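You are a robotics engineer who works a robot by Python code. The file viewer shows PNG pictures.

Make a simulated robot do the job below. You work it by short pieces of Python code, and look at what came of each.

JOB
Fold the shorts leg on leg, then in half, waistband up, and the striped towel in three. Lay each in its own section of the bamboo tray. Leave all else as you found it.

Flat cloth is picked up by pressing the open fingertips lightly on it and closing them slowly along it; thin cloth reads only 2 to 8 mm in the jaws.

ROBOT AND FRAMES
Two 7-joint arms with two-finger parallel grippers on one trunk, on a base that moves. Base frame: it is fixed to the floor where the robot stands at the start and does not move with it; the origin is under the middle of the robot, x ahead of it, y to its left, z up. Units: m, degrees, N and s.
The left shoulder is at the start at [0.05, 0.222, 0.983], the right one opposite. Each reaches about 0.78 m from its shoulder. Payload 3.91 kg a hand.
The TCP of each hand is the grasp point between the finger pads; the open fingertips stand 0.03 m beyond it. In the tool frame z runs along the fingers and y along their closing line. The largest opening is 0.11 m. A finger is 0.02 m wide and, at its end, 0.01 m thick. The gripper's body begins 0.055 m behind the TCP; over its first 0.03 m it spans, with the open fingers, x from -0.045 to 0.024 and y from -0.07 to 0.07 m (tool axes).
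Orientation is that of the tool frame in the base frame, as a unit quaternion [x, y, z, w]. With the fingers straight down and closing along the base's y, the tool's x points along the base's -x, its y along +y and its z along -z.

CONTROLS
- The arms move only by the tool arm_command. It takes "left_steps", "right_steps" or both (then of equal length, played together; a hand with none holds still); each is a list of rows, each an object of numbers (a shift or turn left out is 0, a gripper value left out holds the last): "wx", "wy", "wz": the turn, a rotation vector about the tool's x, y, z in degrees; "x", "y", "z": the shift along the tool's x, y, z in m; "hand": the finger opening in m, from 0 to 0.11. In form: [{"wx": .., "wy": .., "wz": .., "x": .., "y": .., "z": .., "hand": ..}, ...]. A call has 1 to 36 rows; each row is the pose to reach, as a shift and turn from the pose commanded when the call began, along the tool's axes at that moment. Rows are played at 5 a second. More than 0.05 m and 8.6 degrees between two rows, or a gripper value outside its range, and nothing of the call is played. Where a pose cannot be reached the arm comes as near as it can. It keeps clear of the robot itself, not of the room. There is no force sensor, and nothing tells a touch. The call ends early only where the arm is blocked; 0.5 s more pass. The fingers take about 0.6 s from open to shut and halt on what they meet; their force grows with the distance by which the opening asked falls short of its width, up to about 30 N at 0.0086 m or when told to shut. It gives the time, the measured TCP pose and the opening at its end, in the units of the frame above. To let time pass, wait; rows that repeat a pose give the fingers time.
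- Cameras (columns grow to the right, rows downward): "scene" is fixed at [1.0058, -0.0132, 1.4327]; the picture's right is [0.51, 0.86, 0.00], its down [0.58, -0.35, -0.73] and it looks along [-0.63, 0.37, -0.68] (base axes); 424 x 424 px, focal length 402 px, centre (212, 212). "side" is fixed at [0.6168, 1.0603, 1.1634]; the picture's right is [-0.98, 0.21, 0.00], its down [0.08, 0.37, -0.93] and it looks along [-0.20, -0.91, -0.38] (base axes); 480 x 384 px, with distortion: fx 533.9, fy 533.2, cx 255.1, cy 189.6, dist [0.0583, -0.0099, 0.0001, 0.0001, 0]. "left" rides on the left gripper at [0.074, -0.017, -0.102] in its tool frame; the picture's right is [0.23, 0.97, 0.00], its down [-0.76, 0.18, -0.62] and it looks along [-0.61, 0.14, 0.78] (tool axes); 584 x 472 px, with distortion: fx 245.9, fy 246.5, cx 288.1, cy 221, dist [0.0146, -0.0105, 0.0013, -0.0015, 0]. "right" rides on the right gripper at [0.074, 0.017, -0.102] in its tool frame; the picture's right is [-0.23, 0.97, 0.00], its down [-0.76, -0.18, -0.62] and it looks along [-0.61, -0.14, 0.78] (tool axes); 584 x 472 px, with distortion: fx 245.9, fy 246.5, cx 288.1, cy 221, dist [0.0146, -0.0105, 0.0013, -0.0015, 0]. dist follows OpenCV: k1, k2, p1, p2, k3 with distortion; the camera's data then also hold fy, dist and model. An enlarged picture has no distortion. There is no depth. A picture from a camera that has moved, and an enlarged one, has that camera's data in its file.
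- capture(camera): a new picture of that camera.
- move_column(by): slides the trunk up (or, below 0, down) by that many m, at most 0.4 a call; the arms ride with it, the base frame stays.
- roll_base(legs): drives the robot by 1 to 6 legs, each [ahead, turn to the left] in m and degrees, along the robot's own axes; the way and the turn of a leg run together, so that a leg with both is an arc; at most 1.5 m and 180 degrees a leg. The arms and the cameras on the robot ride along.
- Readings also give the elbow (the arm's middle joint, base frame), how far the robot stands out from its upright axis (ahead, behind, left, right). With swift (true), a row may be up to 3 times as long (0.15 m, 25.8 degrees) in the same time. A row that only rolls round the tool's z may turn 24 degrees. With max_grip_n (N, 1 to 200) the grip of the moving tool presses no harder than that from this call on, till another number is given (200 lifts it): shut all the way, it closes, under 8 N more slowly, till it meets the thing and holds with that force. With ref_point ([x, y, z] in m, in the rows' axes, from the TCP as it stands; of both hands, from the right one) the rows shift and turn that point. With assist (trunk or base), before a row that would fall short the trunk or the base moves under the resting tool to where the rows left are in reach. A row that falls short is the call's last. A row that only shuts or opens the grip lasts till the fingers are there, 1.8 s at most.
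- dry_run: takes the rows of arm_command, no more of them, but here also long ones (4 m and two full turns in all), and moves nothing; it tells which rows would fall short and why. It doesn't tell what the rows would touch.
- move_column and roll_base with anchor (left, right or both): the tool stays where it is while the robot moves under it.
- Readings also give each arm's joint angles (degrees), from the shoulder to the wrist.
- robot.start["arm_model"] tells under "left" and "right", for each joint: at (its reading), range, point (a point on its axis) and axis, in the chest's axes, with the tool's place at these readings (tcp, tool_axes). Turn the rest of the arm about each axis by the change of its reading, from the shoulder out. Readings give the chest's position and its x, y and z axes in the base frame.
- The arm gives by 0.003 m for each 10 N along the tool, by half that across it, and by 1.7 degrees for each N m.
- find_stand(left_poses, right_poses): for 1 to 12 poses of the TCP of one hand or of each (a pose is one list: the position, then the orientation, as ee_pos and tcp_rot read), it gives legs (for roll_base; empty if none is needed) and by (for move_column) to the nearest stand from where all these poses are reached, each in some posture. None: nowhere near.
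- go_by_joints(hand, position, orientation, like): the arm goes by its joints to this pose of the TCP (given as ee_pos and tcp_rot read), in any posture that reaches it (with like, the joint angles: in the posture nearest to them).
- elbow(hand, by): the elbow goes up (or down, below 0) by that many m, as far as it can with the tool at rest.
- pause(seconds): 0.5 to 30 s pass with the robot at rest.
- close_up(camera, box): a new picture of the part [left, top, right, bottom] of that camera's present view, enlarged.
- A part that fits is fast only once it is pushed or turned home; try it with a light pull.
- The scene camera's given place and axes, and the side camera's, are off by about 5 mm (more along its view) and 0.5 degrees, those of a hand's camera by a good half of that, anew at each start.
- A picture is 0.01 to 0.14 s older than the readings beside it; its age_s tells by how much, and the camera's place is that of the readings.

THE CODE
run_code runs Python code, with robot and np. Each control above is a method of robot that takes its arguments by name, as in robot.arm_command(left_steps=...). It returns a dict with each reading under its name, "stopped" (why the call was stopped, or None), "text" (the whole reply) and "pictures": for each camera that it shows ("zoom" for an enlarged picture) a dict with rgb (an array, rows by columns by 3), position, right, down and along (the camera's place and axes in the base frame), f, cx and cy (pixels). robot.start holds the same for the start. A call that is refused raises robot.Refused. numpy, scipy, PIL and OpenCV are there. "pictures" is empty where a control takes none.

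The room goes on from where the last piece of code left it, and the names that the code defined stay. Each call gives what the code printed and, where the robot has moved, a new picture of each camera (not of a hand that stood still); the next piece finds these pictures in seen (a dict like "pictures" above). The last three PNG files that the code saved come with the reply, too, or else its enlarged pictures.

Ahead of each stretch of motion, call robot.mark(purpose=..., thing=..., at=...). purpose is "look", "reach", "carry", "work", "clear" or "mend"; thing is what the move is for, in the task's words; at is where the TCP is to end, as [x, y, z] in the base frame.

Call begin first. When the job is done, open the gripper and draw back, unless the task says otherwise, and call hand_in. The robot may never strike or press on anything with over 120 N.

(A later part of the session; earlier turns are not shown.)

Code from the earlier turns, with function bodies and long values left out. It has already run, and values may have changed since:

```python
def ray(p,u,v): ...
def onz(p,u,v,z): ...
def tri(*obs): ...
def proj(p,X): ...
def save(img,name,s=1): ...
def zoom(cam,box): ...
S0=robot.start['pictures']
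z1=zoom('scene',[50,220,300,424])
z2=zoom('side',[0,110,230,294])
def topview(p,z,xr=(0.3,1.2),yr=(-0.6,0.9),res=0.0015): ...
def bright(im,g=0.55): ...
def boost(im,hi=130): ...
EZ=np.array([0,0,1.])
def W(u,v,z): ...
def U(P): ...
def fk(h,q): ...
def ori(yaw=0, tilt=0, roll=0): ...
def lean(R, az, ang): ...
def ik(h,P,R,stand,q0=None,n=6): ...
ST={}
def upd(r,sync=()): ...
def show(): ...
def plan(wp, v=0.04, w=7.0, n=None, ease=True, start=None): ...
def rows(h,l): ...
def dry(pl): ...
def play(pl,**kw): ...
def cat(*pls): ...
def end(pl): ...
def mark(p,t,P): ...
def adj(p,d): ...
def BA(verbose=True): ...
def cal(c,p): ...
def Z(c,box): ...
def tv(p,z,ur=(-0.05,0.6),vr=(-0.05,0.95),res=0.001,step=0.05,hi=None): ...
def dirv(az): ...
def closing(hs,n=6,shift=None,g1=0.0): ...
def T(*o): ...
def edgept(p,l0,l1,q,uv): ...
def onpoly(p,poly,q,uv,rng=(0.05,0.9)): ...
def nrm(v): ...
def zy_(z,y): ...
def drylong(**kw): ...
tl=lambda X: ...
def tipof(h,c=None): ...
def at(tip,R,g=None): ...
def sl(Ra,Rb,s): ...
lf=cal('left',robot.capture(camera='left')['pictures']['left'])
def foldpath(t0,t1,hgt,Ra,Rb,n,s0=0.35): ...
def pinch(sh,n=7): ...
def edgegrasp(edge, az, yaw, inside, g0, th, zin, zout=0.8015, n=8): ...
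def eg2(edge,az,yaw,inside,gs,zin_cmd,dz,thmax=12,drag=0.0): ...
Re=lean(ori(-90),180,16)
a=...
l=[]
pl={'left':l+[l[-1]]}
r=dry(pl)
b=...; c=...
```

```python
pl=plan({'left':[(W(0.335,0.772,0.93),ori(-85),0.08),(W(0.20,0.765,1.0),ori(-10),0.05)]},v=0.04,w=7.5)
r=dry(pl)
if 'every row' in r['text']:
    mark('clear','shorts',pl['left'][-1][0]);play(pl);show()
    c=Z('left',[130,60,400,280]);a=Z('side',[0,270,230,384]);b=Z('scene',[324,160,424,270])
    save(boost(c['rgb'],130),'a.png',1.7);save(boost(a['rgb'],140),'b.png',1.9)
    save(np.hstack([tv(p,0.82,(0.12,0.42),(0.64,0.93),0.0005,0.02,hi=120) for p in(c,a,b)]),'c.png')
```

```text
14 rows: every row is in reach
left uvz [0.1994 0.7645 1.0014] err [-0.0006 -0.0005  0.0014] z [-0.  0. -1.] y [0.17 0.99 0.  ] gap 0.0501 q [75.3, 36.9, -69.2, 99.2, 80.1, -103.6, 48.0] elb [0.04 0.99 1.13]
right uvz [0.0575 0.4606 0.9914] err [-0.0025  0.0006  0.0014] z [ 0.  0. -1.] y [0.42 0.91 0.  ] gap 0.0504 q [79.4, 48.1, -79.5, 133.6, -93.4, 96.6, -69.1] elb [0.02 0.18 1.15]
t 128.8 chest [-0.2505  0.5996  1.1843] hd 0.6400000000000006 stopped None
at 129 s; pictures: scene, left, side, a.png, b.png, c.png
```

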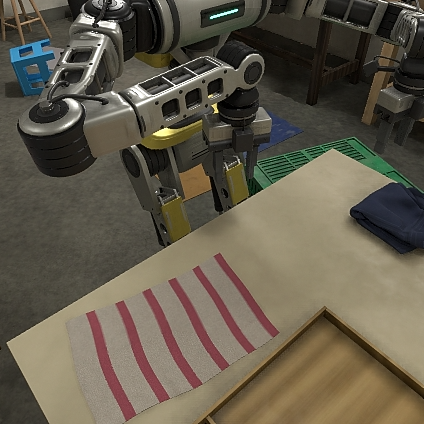

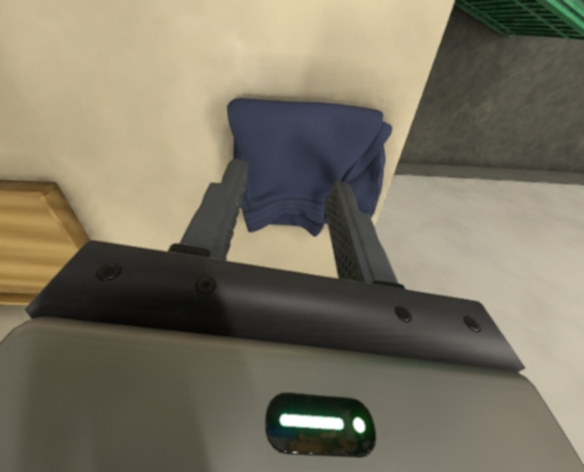

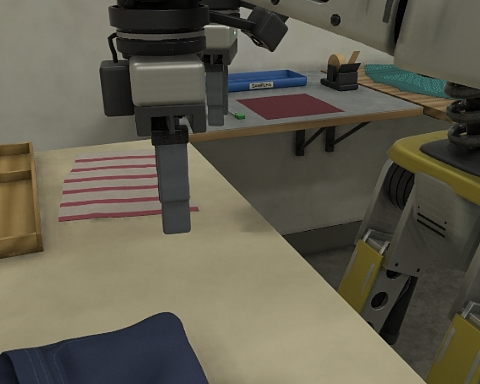

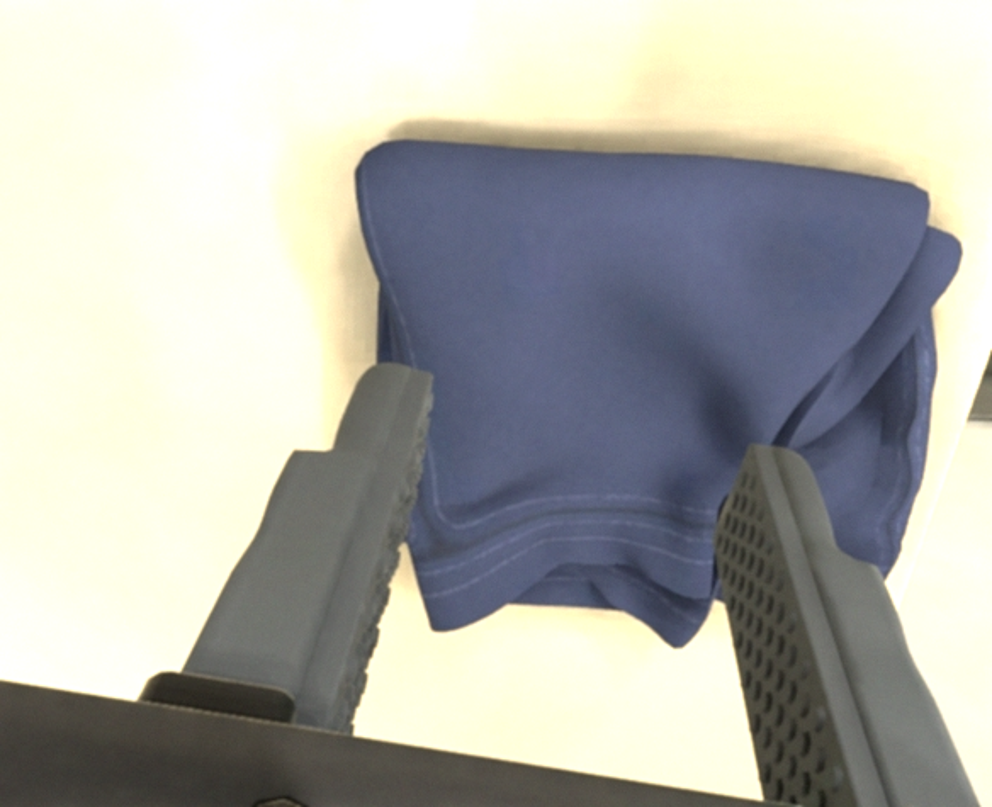

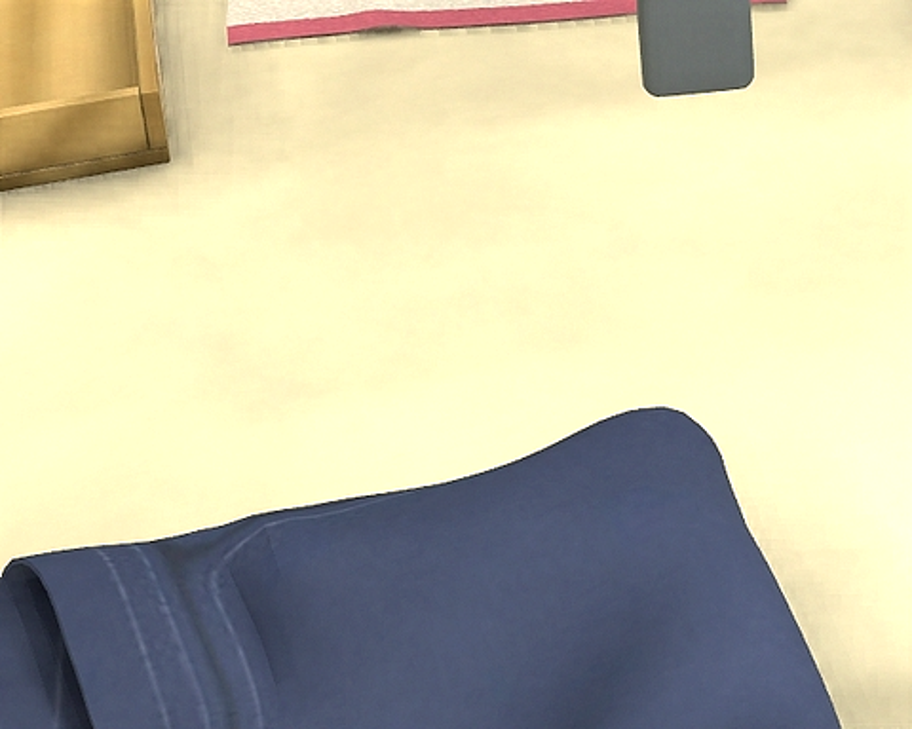

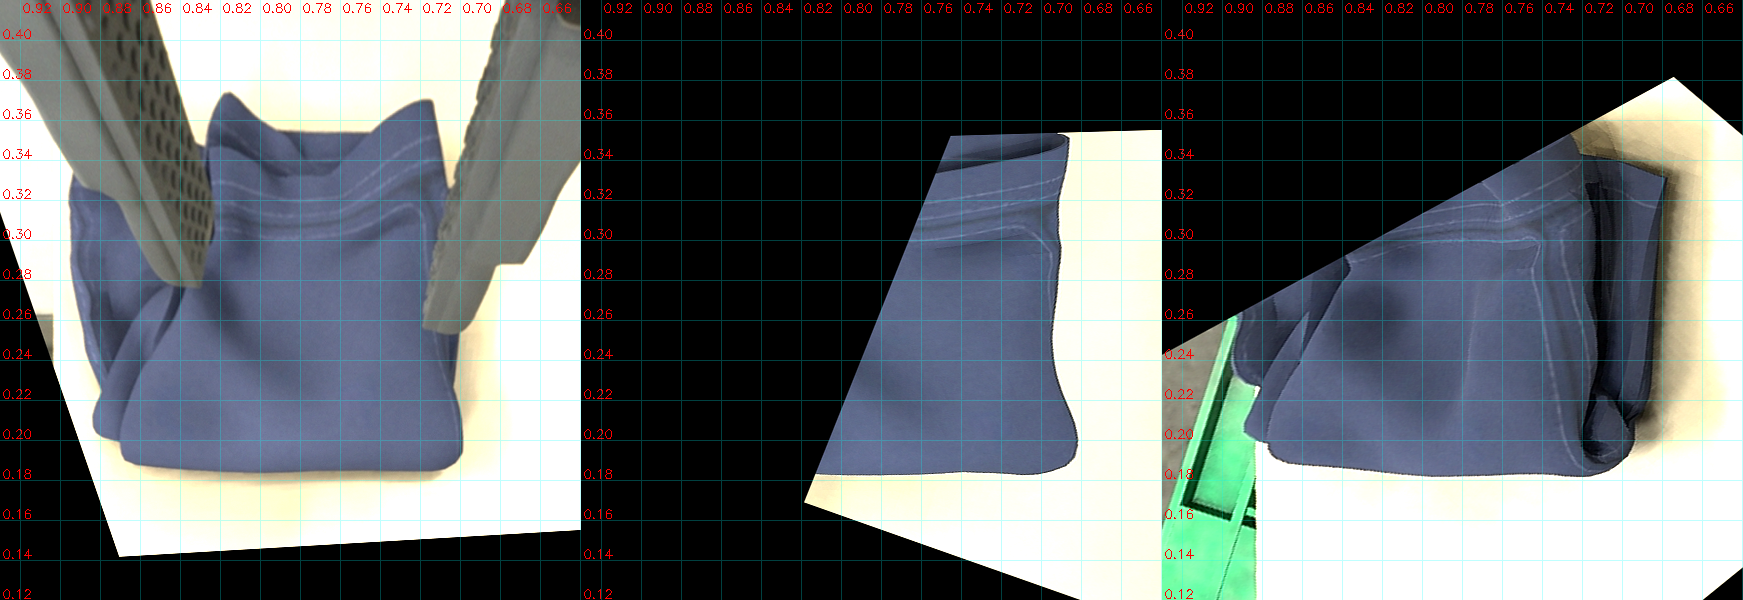

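```python
for z in (0.78,0.85): print('thigh plates',U(onz(lf,520,128,z)),U(onz(lf,520,274,z)),U(onz(lf,565,130,z)))
s0=cal('side',S0['side'])
print('shelf far',U(onz(s0,136,83,0.82)),U(onz(s0,320,68,0.82)),'front',U(onz(s0,185,133,0.82)),U(onz(s0,390,112,0.82)))
P=onz(s0,340,91,0.82);print('tape',U(P),np.linalg.norm(P-s0['position'])*(91-52)/534)
z2c=cal('side',z2);z1c=cal('scene',z1)
TW=dict(t1=onz(z1c,577/2,267/2,0.802),t2=onz(z1c,778/2,538/2,0.802),t3=onz(z1c,54/2,503/2,0.802),t4=onz(z2c,316/2,183/2,0.802))
for k_,v_ in TW.items(): print(k_,U(v_))
save(np.hstack([tv(p,0.802,(-0.02,0.36),(0.0,0.46),0.0006,0.02) for p in(z1c,z2c)]),'a.png')
st=(-0.22,0.24,0,1.184)
for h,p,R in [('left',(0.21,0.066,0.832),ori(-10)),('right',(0.045,0.10,0.832),ori(-10)),('right',(0.096,0.395,0.832),ori(-10)),('left',(0.228,0.16,0.84),ori(-10,0,30)),('right',(0.08,0.30,0.84),ori(-10,0,-30)),('left',(0.19,0.785,0.84),lean(ori(-90),0,35)),('left',(0.48,0.316,0.98),lean(ori(-90),0,45)),('right',(0.51,0.09,1.02),lean(ori(-90),0,45))]:
    print(h,p,ik(h,W(*p),R,st,ST[h+'_joint angles']))
```

```text
thigh plates [-0.3165  0.3717  0.78  ] [-0.3074  0.7621  0.78  ] [-0.4721  0.3363  0.78  ]
thigh plates [-0.2253  0.4357  0.85  ] [-0.2174  0.7718  0.85  ] [-0.3592  0.4051  0.85  ]
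shelf far [-0.0005 -0.5545  0.82  ] [-0.6764 -0.5872  0.82  ] front [0.    0.039 0.82 ] [-0.534   0.0504  0.82  ]
tape [-0.5441 -0.2164  0.82  ] 0.12010944355818257
t1 [0.0781 0.4097 0.802 ]
t2 [0.2857 0.3665 0.802 ]
t3 [0.0235 0.0894 0.802 ]
t4 [0.2318 0.0457 0.802 ]
left (0.21, 0.066, 0.832) (1.25, array([  67.,  -21.,  -90.,   45., -112.,   78., -122.]))
right (0.045, 0.1, 0.832) (0.0, array([  17.,   36.,  -51.,  131.,   38., -108.,   74.]))
right (0.096, 0.395, 0.832) (0.0, array([  31.,  -21.,  -60.,   75.,   18., -107.,   76.]))
left (0.228, 0.16, 0.84) (1.53, array([  65.,  -21.,  -90.,   44.,   51., -102.,   56.]))
right (0.08, 0.3, 0.84) (0.0, array([  71.,  -16., -107.,   73.,   82., -103.,  103.]))
left (0.19, 0.785, 0.84) (0.0, array([ 52.,  89., -89.,  88.,  93., -18., -94.]))
left (0.48, 0.316, 0.98) (0.0, array([  64.,    4.,  -48.,   54., -162.,   65.,  128.]))
right (0.51, 0.09, 1.02) (0.0, array([  82.,   16.,  -78.,   48., -129.,   55.,  -50.]))
at 129 s; pictures: a.png
```

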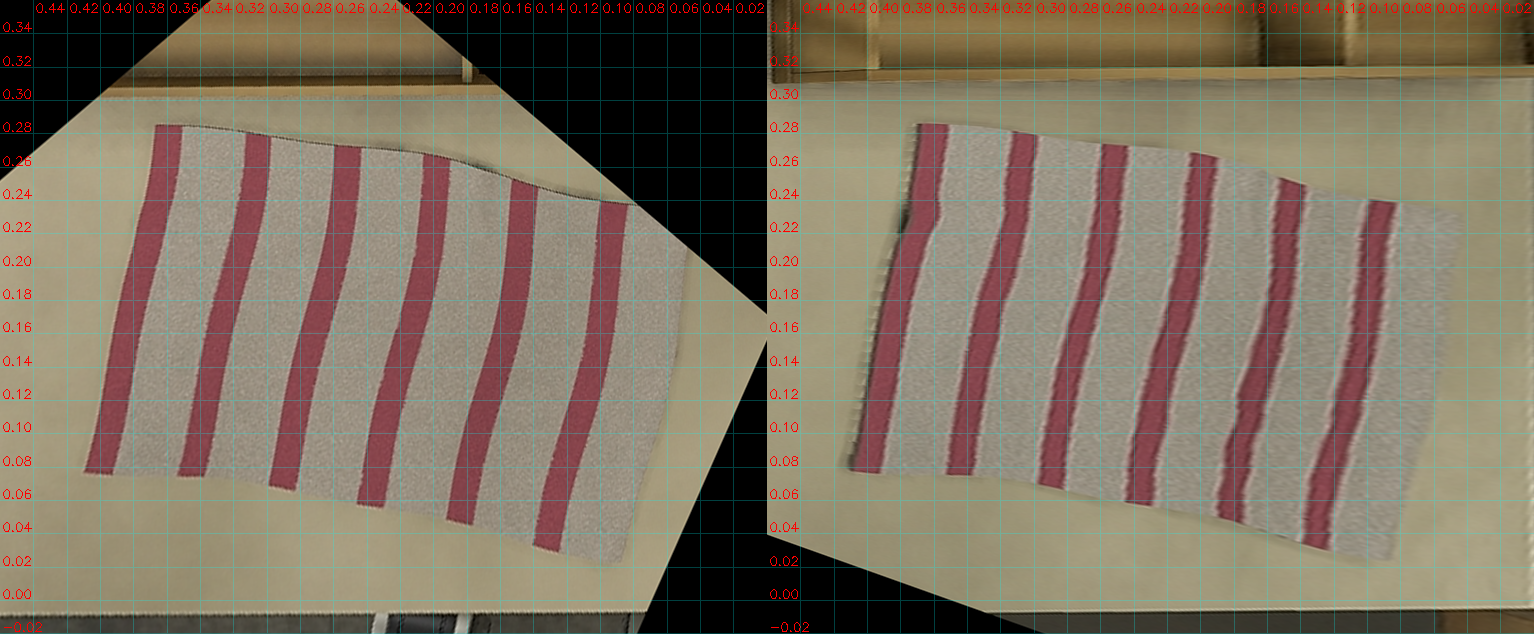

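```python
for st in [(-0.21,0.26,0,1.184)]:
  for h,p,R in [('right',(0.262,0.352,0.832),ori(-10)),('left',(0.095,0.39,0.832),ori(-10)),('right',(0.228,0.16,0.84),ori(-10,0,35)),('left',(0.06,0.20,0.84),ori(-10,0,25)),
              ('right',(0.215,0.066,0.832),ori(-10)),('left',(0.045,0.10,0.832),ori(-10)),('right',(0.245,0.27,0.84),ori(-10,0,-25)),('left',(0.08,0.31,0.84),ori(-10,0,-35)),
              ('left',(0.19,0.785,0.84),lean(ori(-90),0,35)),('left',(0.48,0.316,0.98),lean(ori(-90),0,45)),('right',(0.51,0.09,1.02),lean(ori(-90),0,45))]:
    print(h,p,ik(h,W(*p),R,st,ST[h+'_joint angles'],n=3))
print(ST['robot x, y, heading'],U([*ST['robot x, y, heading'][:2],0]),ST['stands out'])
```

```text
right (0.262, 0.352, 0.832) (1.04, array([ 66.,  -7., -85.,  55.,  65., -81.,  73.]))
left (0.095, 0.39, 0.832) (0.0, array([ 48.,  42., -80., 123.,  55., -90.,  68.]))
right (0.228, 0.16, 0.84) (0.0, array([ 58.,  46., -83.,  98.,  86., -47.,  54.]))
left (0.06, 0.2, 0.84) (0.0, array([  64.,  -12., -102.,   88.,   66., -109.,   94.]))
right (0.215, 0.066, 0.832) (0.0, array([ 56.,  44., -76.,  99.,  65., -84.,  64.]))
left (0.045, 0.1, 0.832) (0.0, array([ 61., -15., -98.,  84.,  62., -87.,  91.]))
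right (0.245, 0.27, 0.84) (0.03, array([  54.,  -14.,  -61.,   49.,   27., -113.,   61.]))
left (0.08, 0.31, 0.84) (0.0, array([ 100.,   27., -145.,  120.,   73.,   -8.,   83.]))
left (0.19, 0.785, 0.84) (0.0, array([ 51.,  91., -89.,  94.,  80., -17., -80.]))
left (0.48, 0.316, 0.98) (0.0, array([ 78.,   9., -82.,  56.,  41., -59., -33.]))
right (0.51, 0.09, 1.02) (0.0, array([  68.,   14.,  -45.,   54., -152.,   65.,  -63.]))
[0.1811, 0.4176, 10.4] [-0.251   0.6029  0.    ] [0.501, 0.293, 0.455, 0.494]
at 129 s; pictures: none, as the robot has not moved
```

```python
mark('reach','striped towel',W(0.095,0.39,0.83))
r=robot.roll_base(legs=[[0,-83.8],[0.345,0],[0,83.2]]);print(r['text'][-60:]);upd(r,('left','right'));show()
```

```text
9882, 0.1533, 0.0], [-0.1533, 0.9882, 0.0], [0.0, 0.0, 1.0]]
left uvz [0.2468 0.4085 1.0015] err [0. 0. 0.] z [-0.01  0.01 -1.  ] y [0.21 0.98 0.  ] gap 0.0501 q [75.2, 36.8, -69.2, 99.3, 80.0, -103.6, 48.1] elb [0.09 0.64 1.13]
right uvz [0.0943 0.1093 0.9918] err [0. 0. 0.] z [ 0. -0. -1.] y [0.46 0.89 0.  ] gap 0.0504 q [79.4, 47.9, -79.4, 133.6, -93.4, 96.7, -69.0] elb [ 0.05 -0.18  1.15]
t 138.2 chest [-0.2098  0.2599  1.1855] hd -1.0600000000000005 stopped None
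at 138 s; pictures: scene, right, left, side
```

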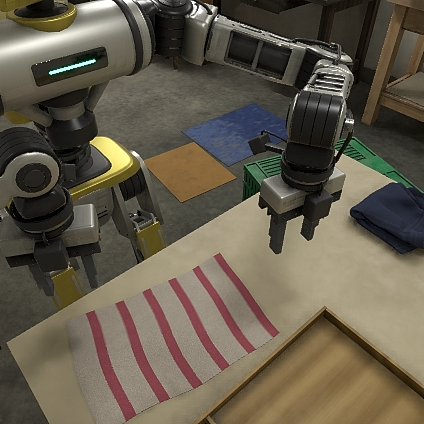

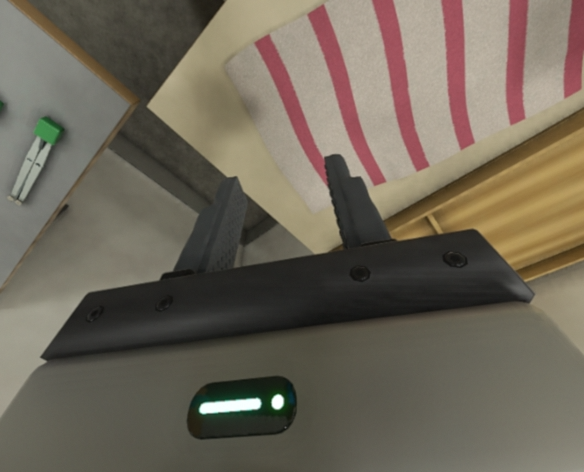

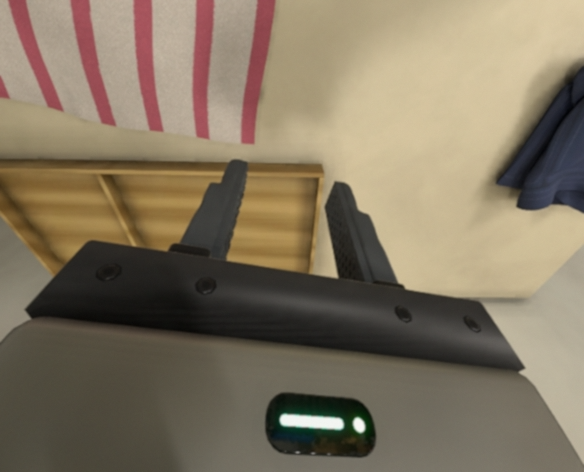

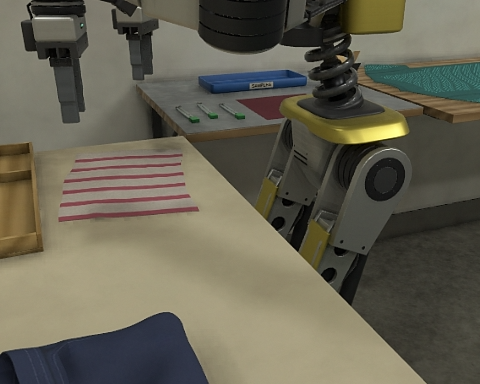

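```python
ll=cal('left',seen['left']);rr=cal('right',seen['right'])
save(np.hstack([tv(p,0.802,(-0.02,0.36),(0.0,0.46),0.0006,0.02) for p in(ll,rr)]),'a.png')
print('t2',U(onz(ll,254,143.5,0.802)),'t3',U(onz(rr,224,66,0.802)),'t4',U(onz(rr,313,214,0.802)))
zy2=Z('left',[0,140,340,300]);save(zy2['rgb'],'b.png',2)
```

```text
t2 [0.2853 0.3654 0.802 ] t3 [0.0224 0.0889 0.802 ] t4 [0.2296 0.0454 0.802 ]
at 138 s; pictures: a.png, b.png
```

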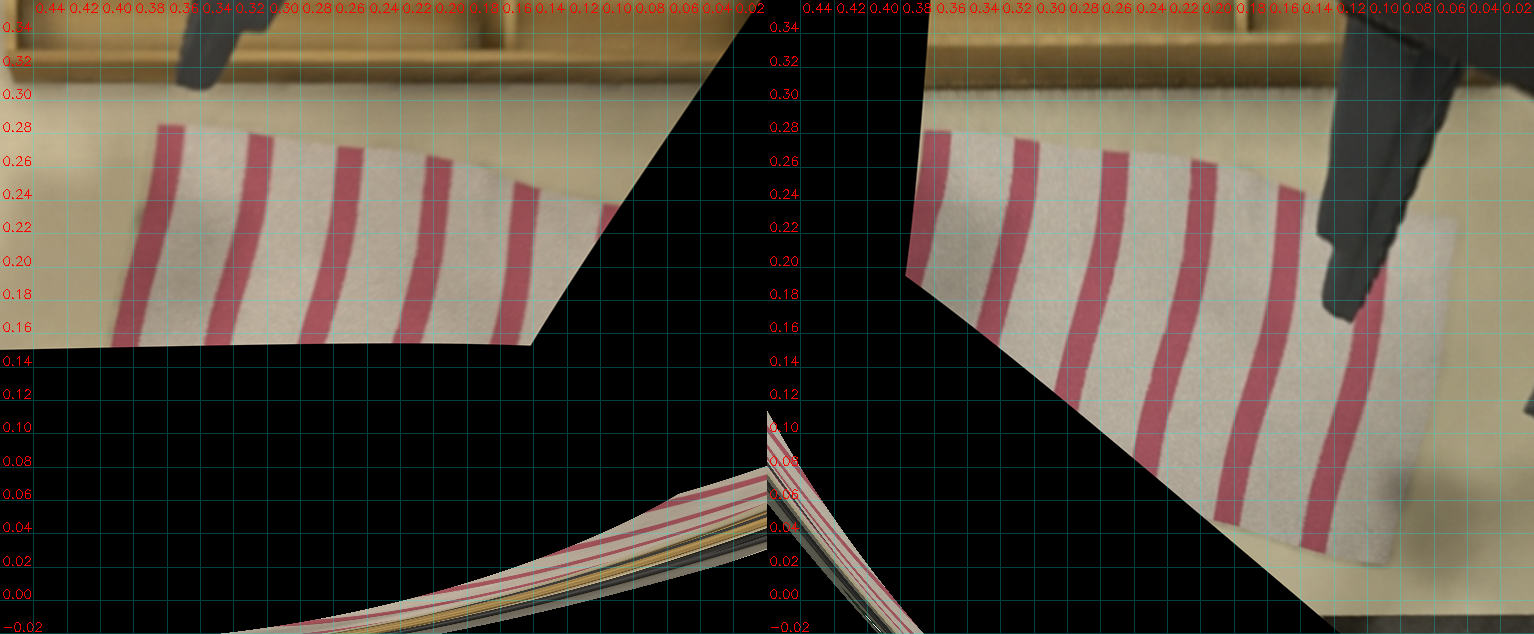

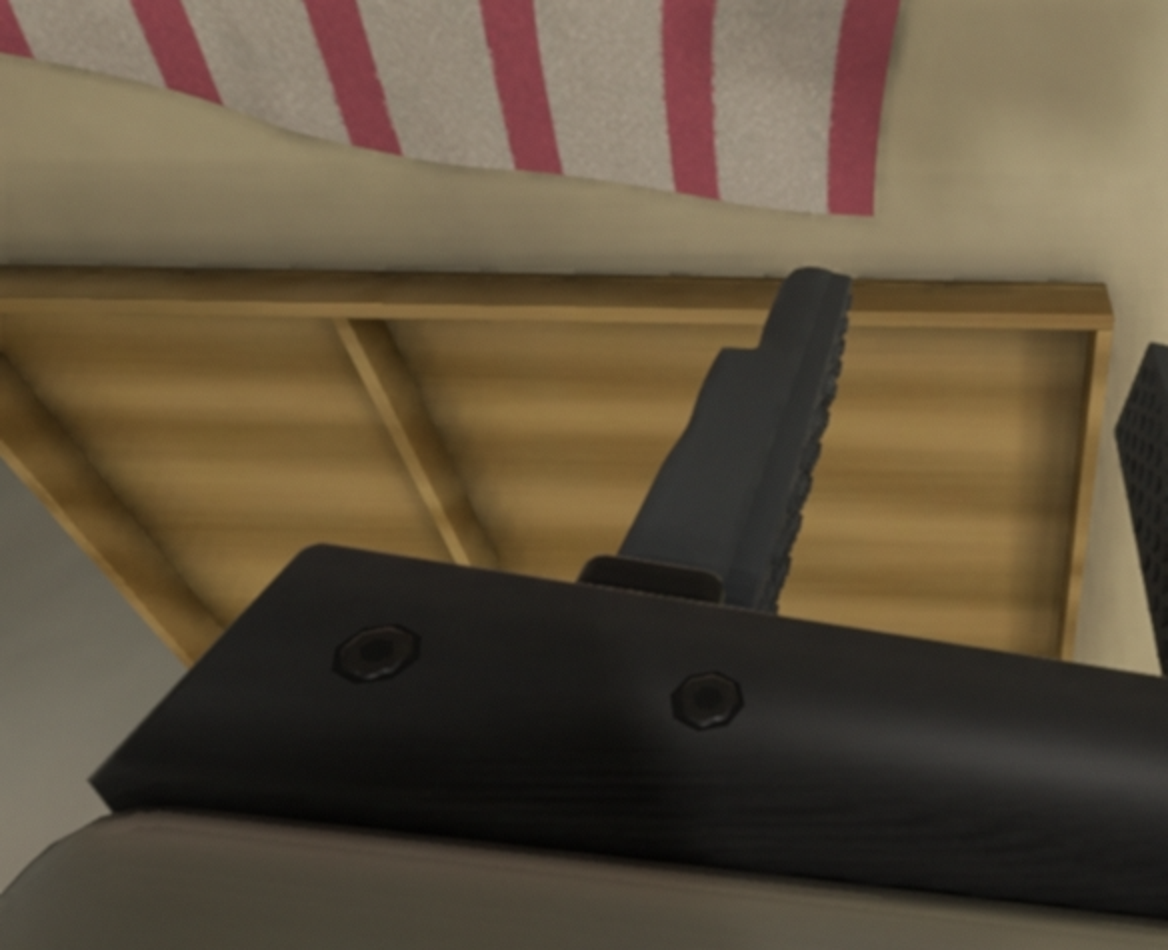

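```python
eL=dirv(-99.85);Rt=ori(-9.85);g0=0.03
En=W(0.0985,0.4045,0);Ef=W(0.2645,0.3675,0)
gn=En+eL*(0.005+g0/2)+EZ*0.8298;gf=Ef+eL*(0.005+g0/2)+EZ*0.8298
app=plan({'left':[(W(0.13,0.41,0.93),Rt,g0),(gn+EZ*0.035,Rt,g0),(gn,Rt,g0)],
          'right':[(W(0.25,0.25,0.94),Rt,g0),(gf+EZ*0.035,Rt,g0),(gf,Rt,g0)]},v=0.035)
dry(app)
tn=En+eL*0.035+EZ*0.802;tf=Ef+eL*0.035+EZ*0.802
fl=foldpath(tn,tn+eL*0.139+EZ*0.016,0.05,Rt,ori(-9.85,0,30),14,0.3);fr=foldpath(tf,tf+eL*0.139+EZ*0.016,0.05,Rt,ori(-9.85,0,30),14,0.3)
drylong(left=app['left']+fl,right=app['right']+fr)
```

```text
13 rows: every row is in reach
every row is in reach
at 138 s; pictures: scene, side
```

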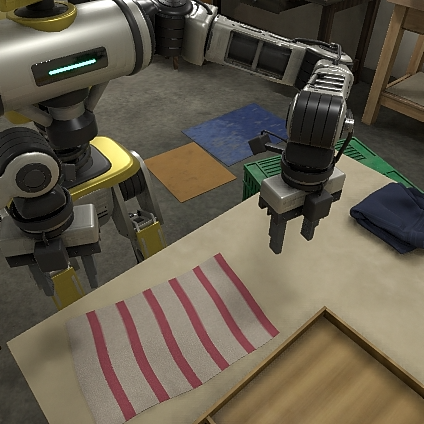

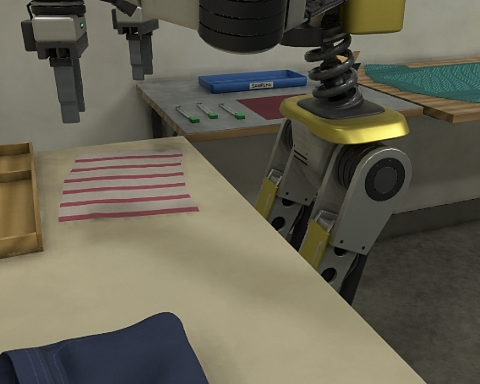

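```python
mark('reach','striped towel',gn);play(app);show()
d=Z('right',[190,100,400,260]);c=Z('left',[190,100,400,260]);a=Z('side',[40,120,240,280])
save(np.hstack([c['rgb'],d['rgb']]),'a.png',1.3);save(bright(a['rgb'],0.8),'b.png',1.8)
```

```text
left uvz [0.0958 0.3843 0.8319] err [ 0.0008 -0.0005  0.0021] z [-0. -0. -1.] y [ 0.17  0.99 -0.  ] gap 0.0303 q [54.9, 42.6, -87.4, 122.8, 56.9, -86.2, 71.8] elb [0.04 0.66 1.05]
right uvz [0.2598 0.3483 0.8327] err [-0.0013  0.0005  0.0029] z [ 0.  0. -1.] y [0.17 0.99 0.  ] gap 0.0278 q [69.7, -11.4, -92.1, 48.6, -106.4, 78.4, -109.3] elb [0.11 0.11 1.08]
t 141.4 chest [-0.2102  0.2594  1.184 ] hd -1.0600000000000005 stopped None
at 141 s; pictures: scene, right, left, side, a.png, b.png
```

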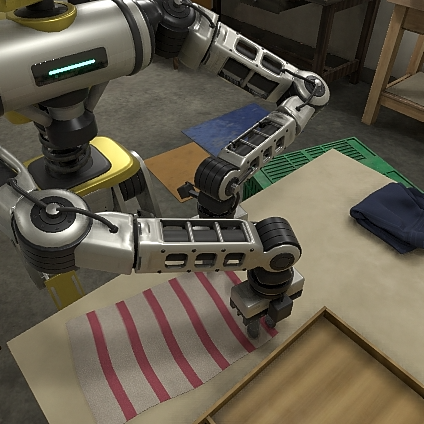

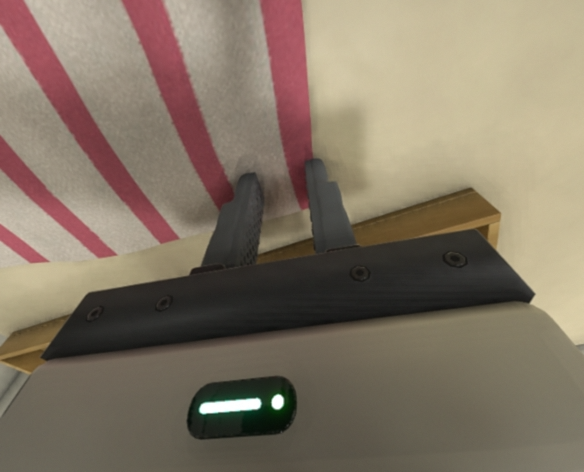

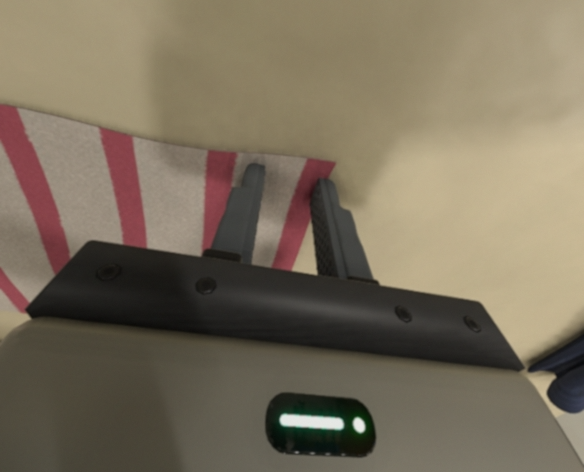

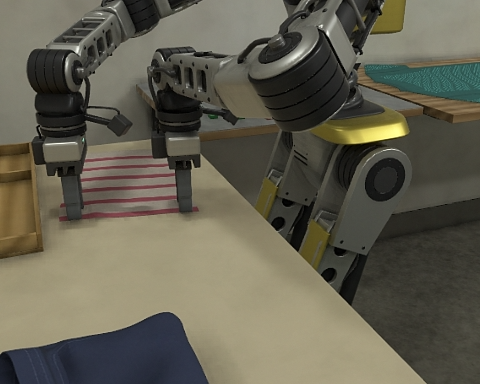

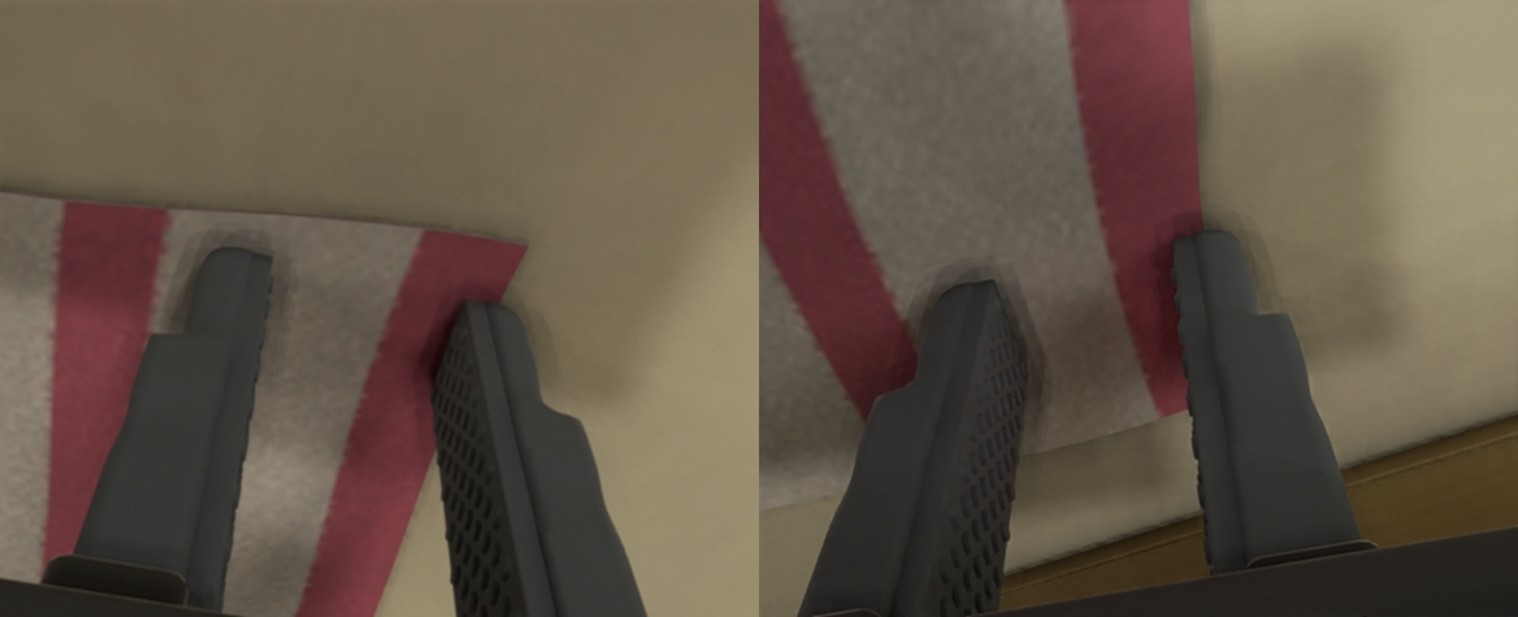

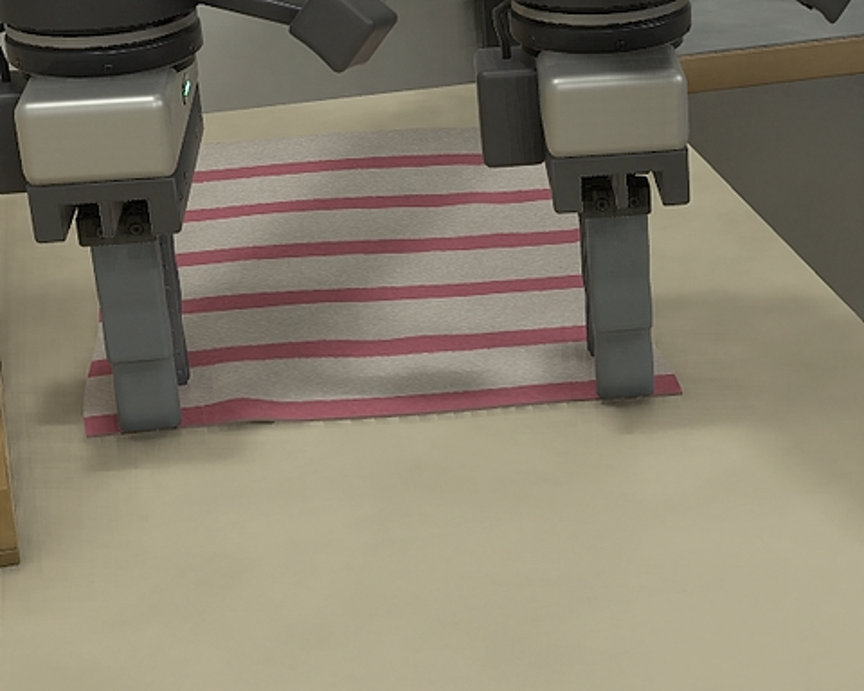

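```python
mark('work','striped towel',fl[-1][0])
play(pinch({'left':eL*0.013,'right':eL*0.013},6));show()
if all(ST[h+'_finger_gap']>0.0012 for h in('left','right')):
    play({'left':fl[:5],'right':fr[:5]});show()
d=Z('right',[190,80,400,250]);c=Z('left',[190,80,400,250]);a=Z('side',[40,120,240,280])
save(np.hstack([bright(c['rgb'],0.8),bright(d['rgb'],0.8)]),'a.png',1.3);save(bright(a['rgb'],0.8),'b.png',1.8)
```

```text
left uvz [0.0939 0.3716 0.8313] err [ 0.0011 -0.0004  0.0015] z [ 0.01 -0.   -1.  ] y [ 0.17  0.98 -0.  ] gap 0.0052 q [54.7, 40.3, -87.5, 122.5, 56.2, -87.0, 73.3] elb [0.04 0.66 1.04]
right uvz [0.257  0.3361 0.8331] err [-0.0019  0.0011  0.0033] z [ 0.    0.01 -1.  ] y [0.17 0.99 0.01] gap 0.0056 q [69.9, -8.0, -92.2, 53.6, -106.5, 78.4, -107.6] elb [0.11 0.09 1.08]
t 142.9 chest [-0.21    0.2594  1.1838] hd -1.0600000000000005 stopped None
left uvz [0.0874 0.3386 0.8742] err [ 0.0002 -0.0006 -0.003 ] z [-0.    0.01 -1.  ] y [0.17 0.98 0.01] gap 0.0022 q [58.5, 33.3, -84.1, 125.0, 61.8, -95.5, 80.0] elb [0.07 0.62 1.05]
right uvz [0.2551 0.3003 0.8779] err [ 0.0019 -0.0019  0.0007] z [ 0.  0. -1.] y [0.17 0.98 0.  ] gap 0.0024 q [74.4, 1.6, -90.2, 68.7, -104.3, 83.5, -103.1] elb [0.13 0.04 1.1 ]
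t 144.4 chest [-0.2087  0.2607  1.1835] hd -1.0600000000000005 stopped None
at 144 s; pictures: scene, right, left, side, a.png, b.png
```

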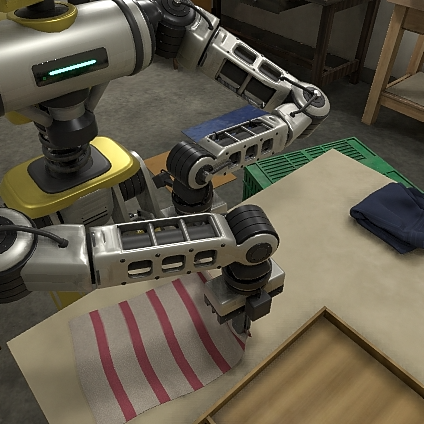

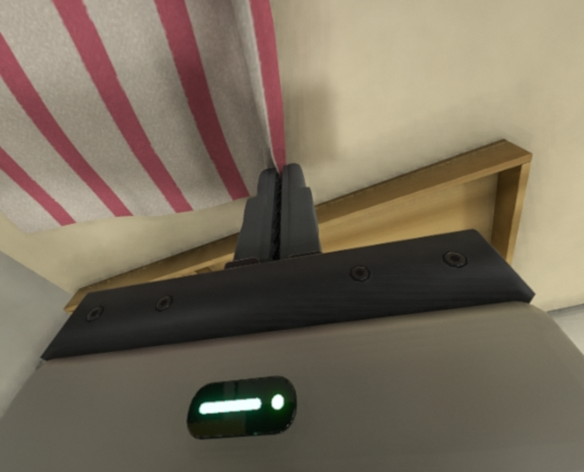

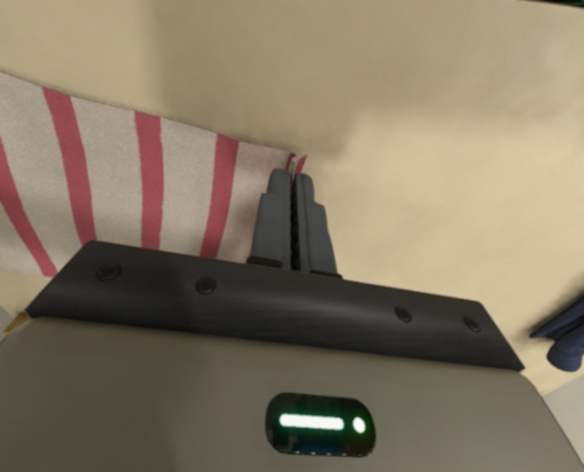

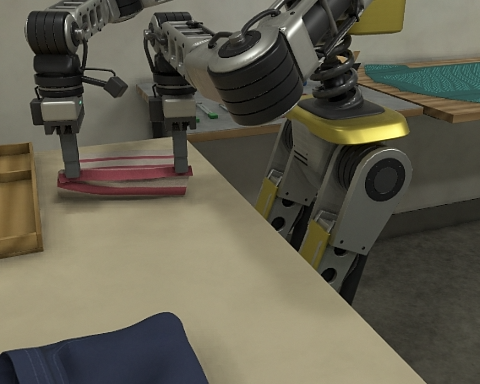

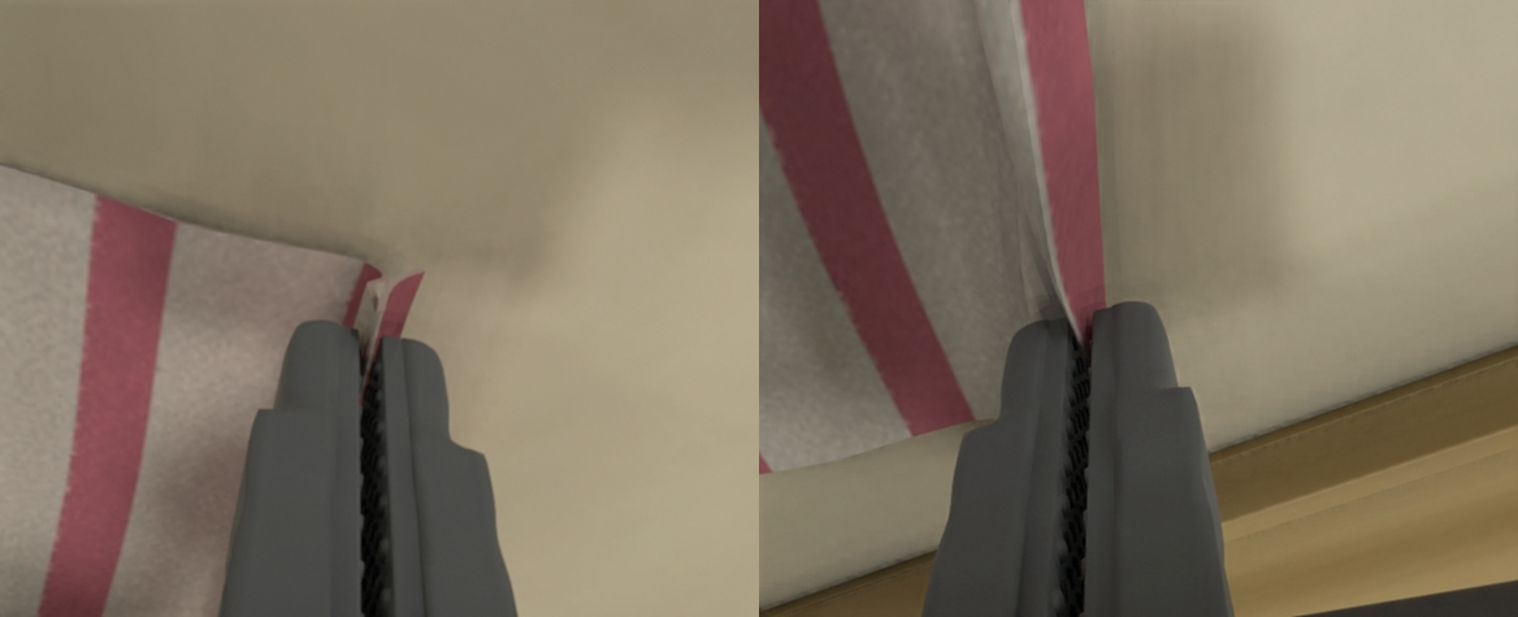

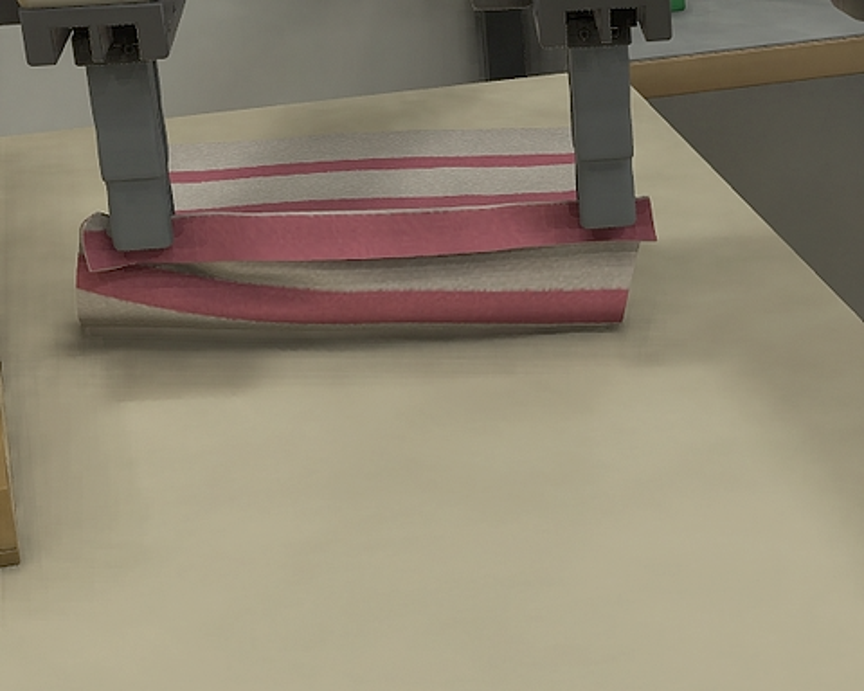

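```python
play({'left':fl[5:],'right':fr[5:]});show()
d=Z('right',[130,20,450,280]);c=Z('left',[130,20,450,280]);a=Z('side',[40,100,240,260]);b=Z('scene',[50,240,250,424])
save(np.hstack([bright(c['rgb'],0.8),bright(d['rgb'],0.8)]),'a.png',1.4);save(bright(a['rgb'],0.8),'b.png',1.8);save(bright(b['rgb'],0.8),'c.png',2)
```

```text
left uvz [0.068  0.2176 0.8416] err [ 0.0018 -0.0007 -0.0024] z [ 0.09  0.49 -0.87] y [0.15 0.86 0.5 ] gap 0.0022 q [73.0, -13.0, -110.6, 88.2, 77.0, -103.0, 97.6] elb [0.11 0.39 1.1 ]
right uvz [0.2333 0.181  0.8439] err [ 0.0011 -0.0003 -0.0001] z [ 0.08  0.49 -0.87] y [0.15 0.85 0.5 ] gap 0.0024 q [58.9, 38.9, -81.7, 96.0, -100.6, 54.2, -119.6] elb [ 0.05 -0.14  1.06]
t 146.8 chest [-0.2092  0.2596  1.1851] hd -1.0600000000000005 stopped None
at 147 s; pictures: scene, right, left, side, a.png, b.png, c.png
```

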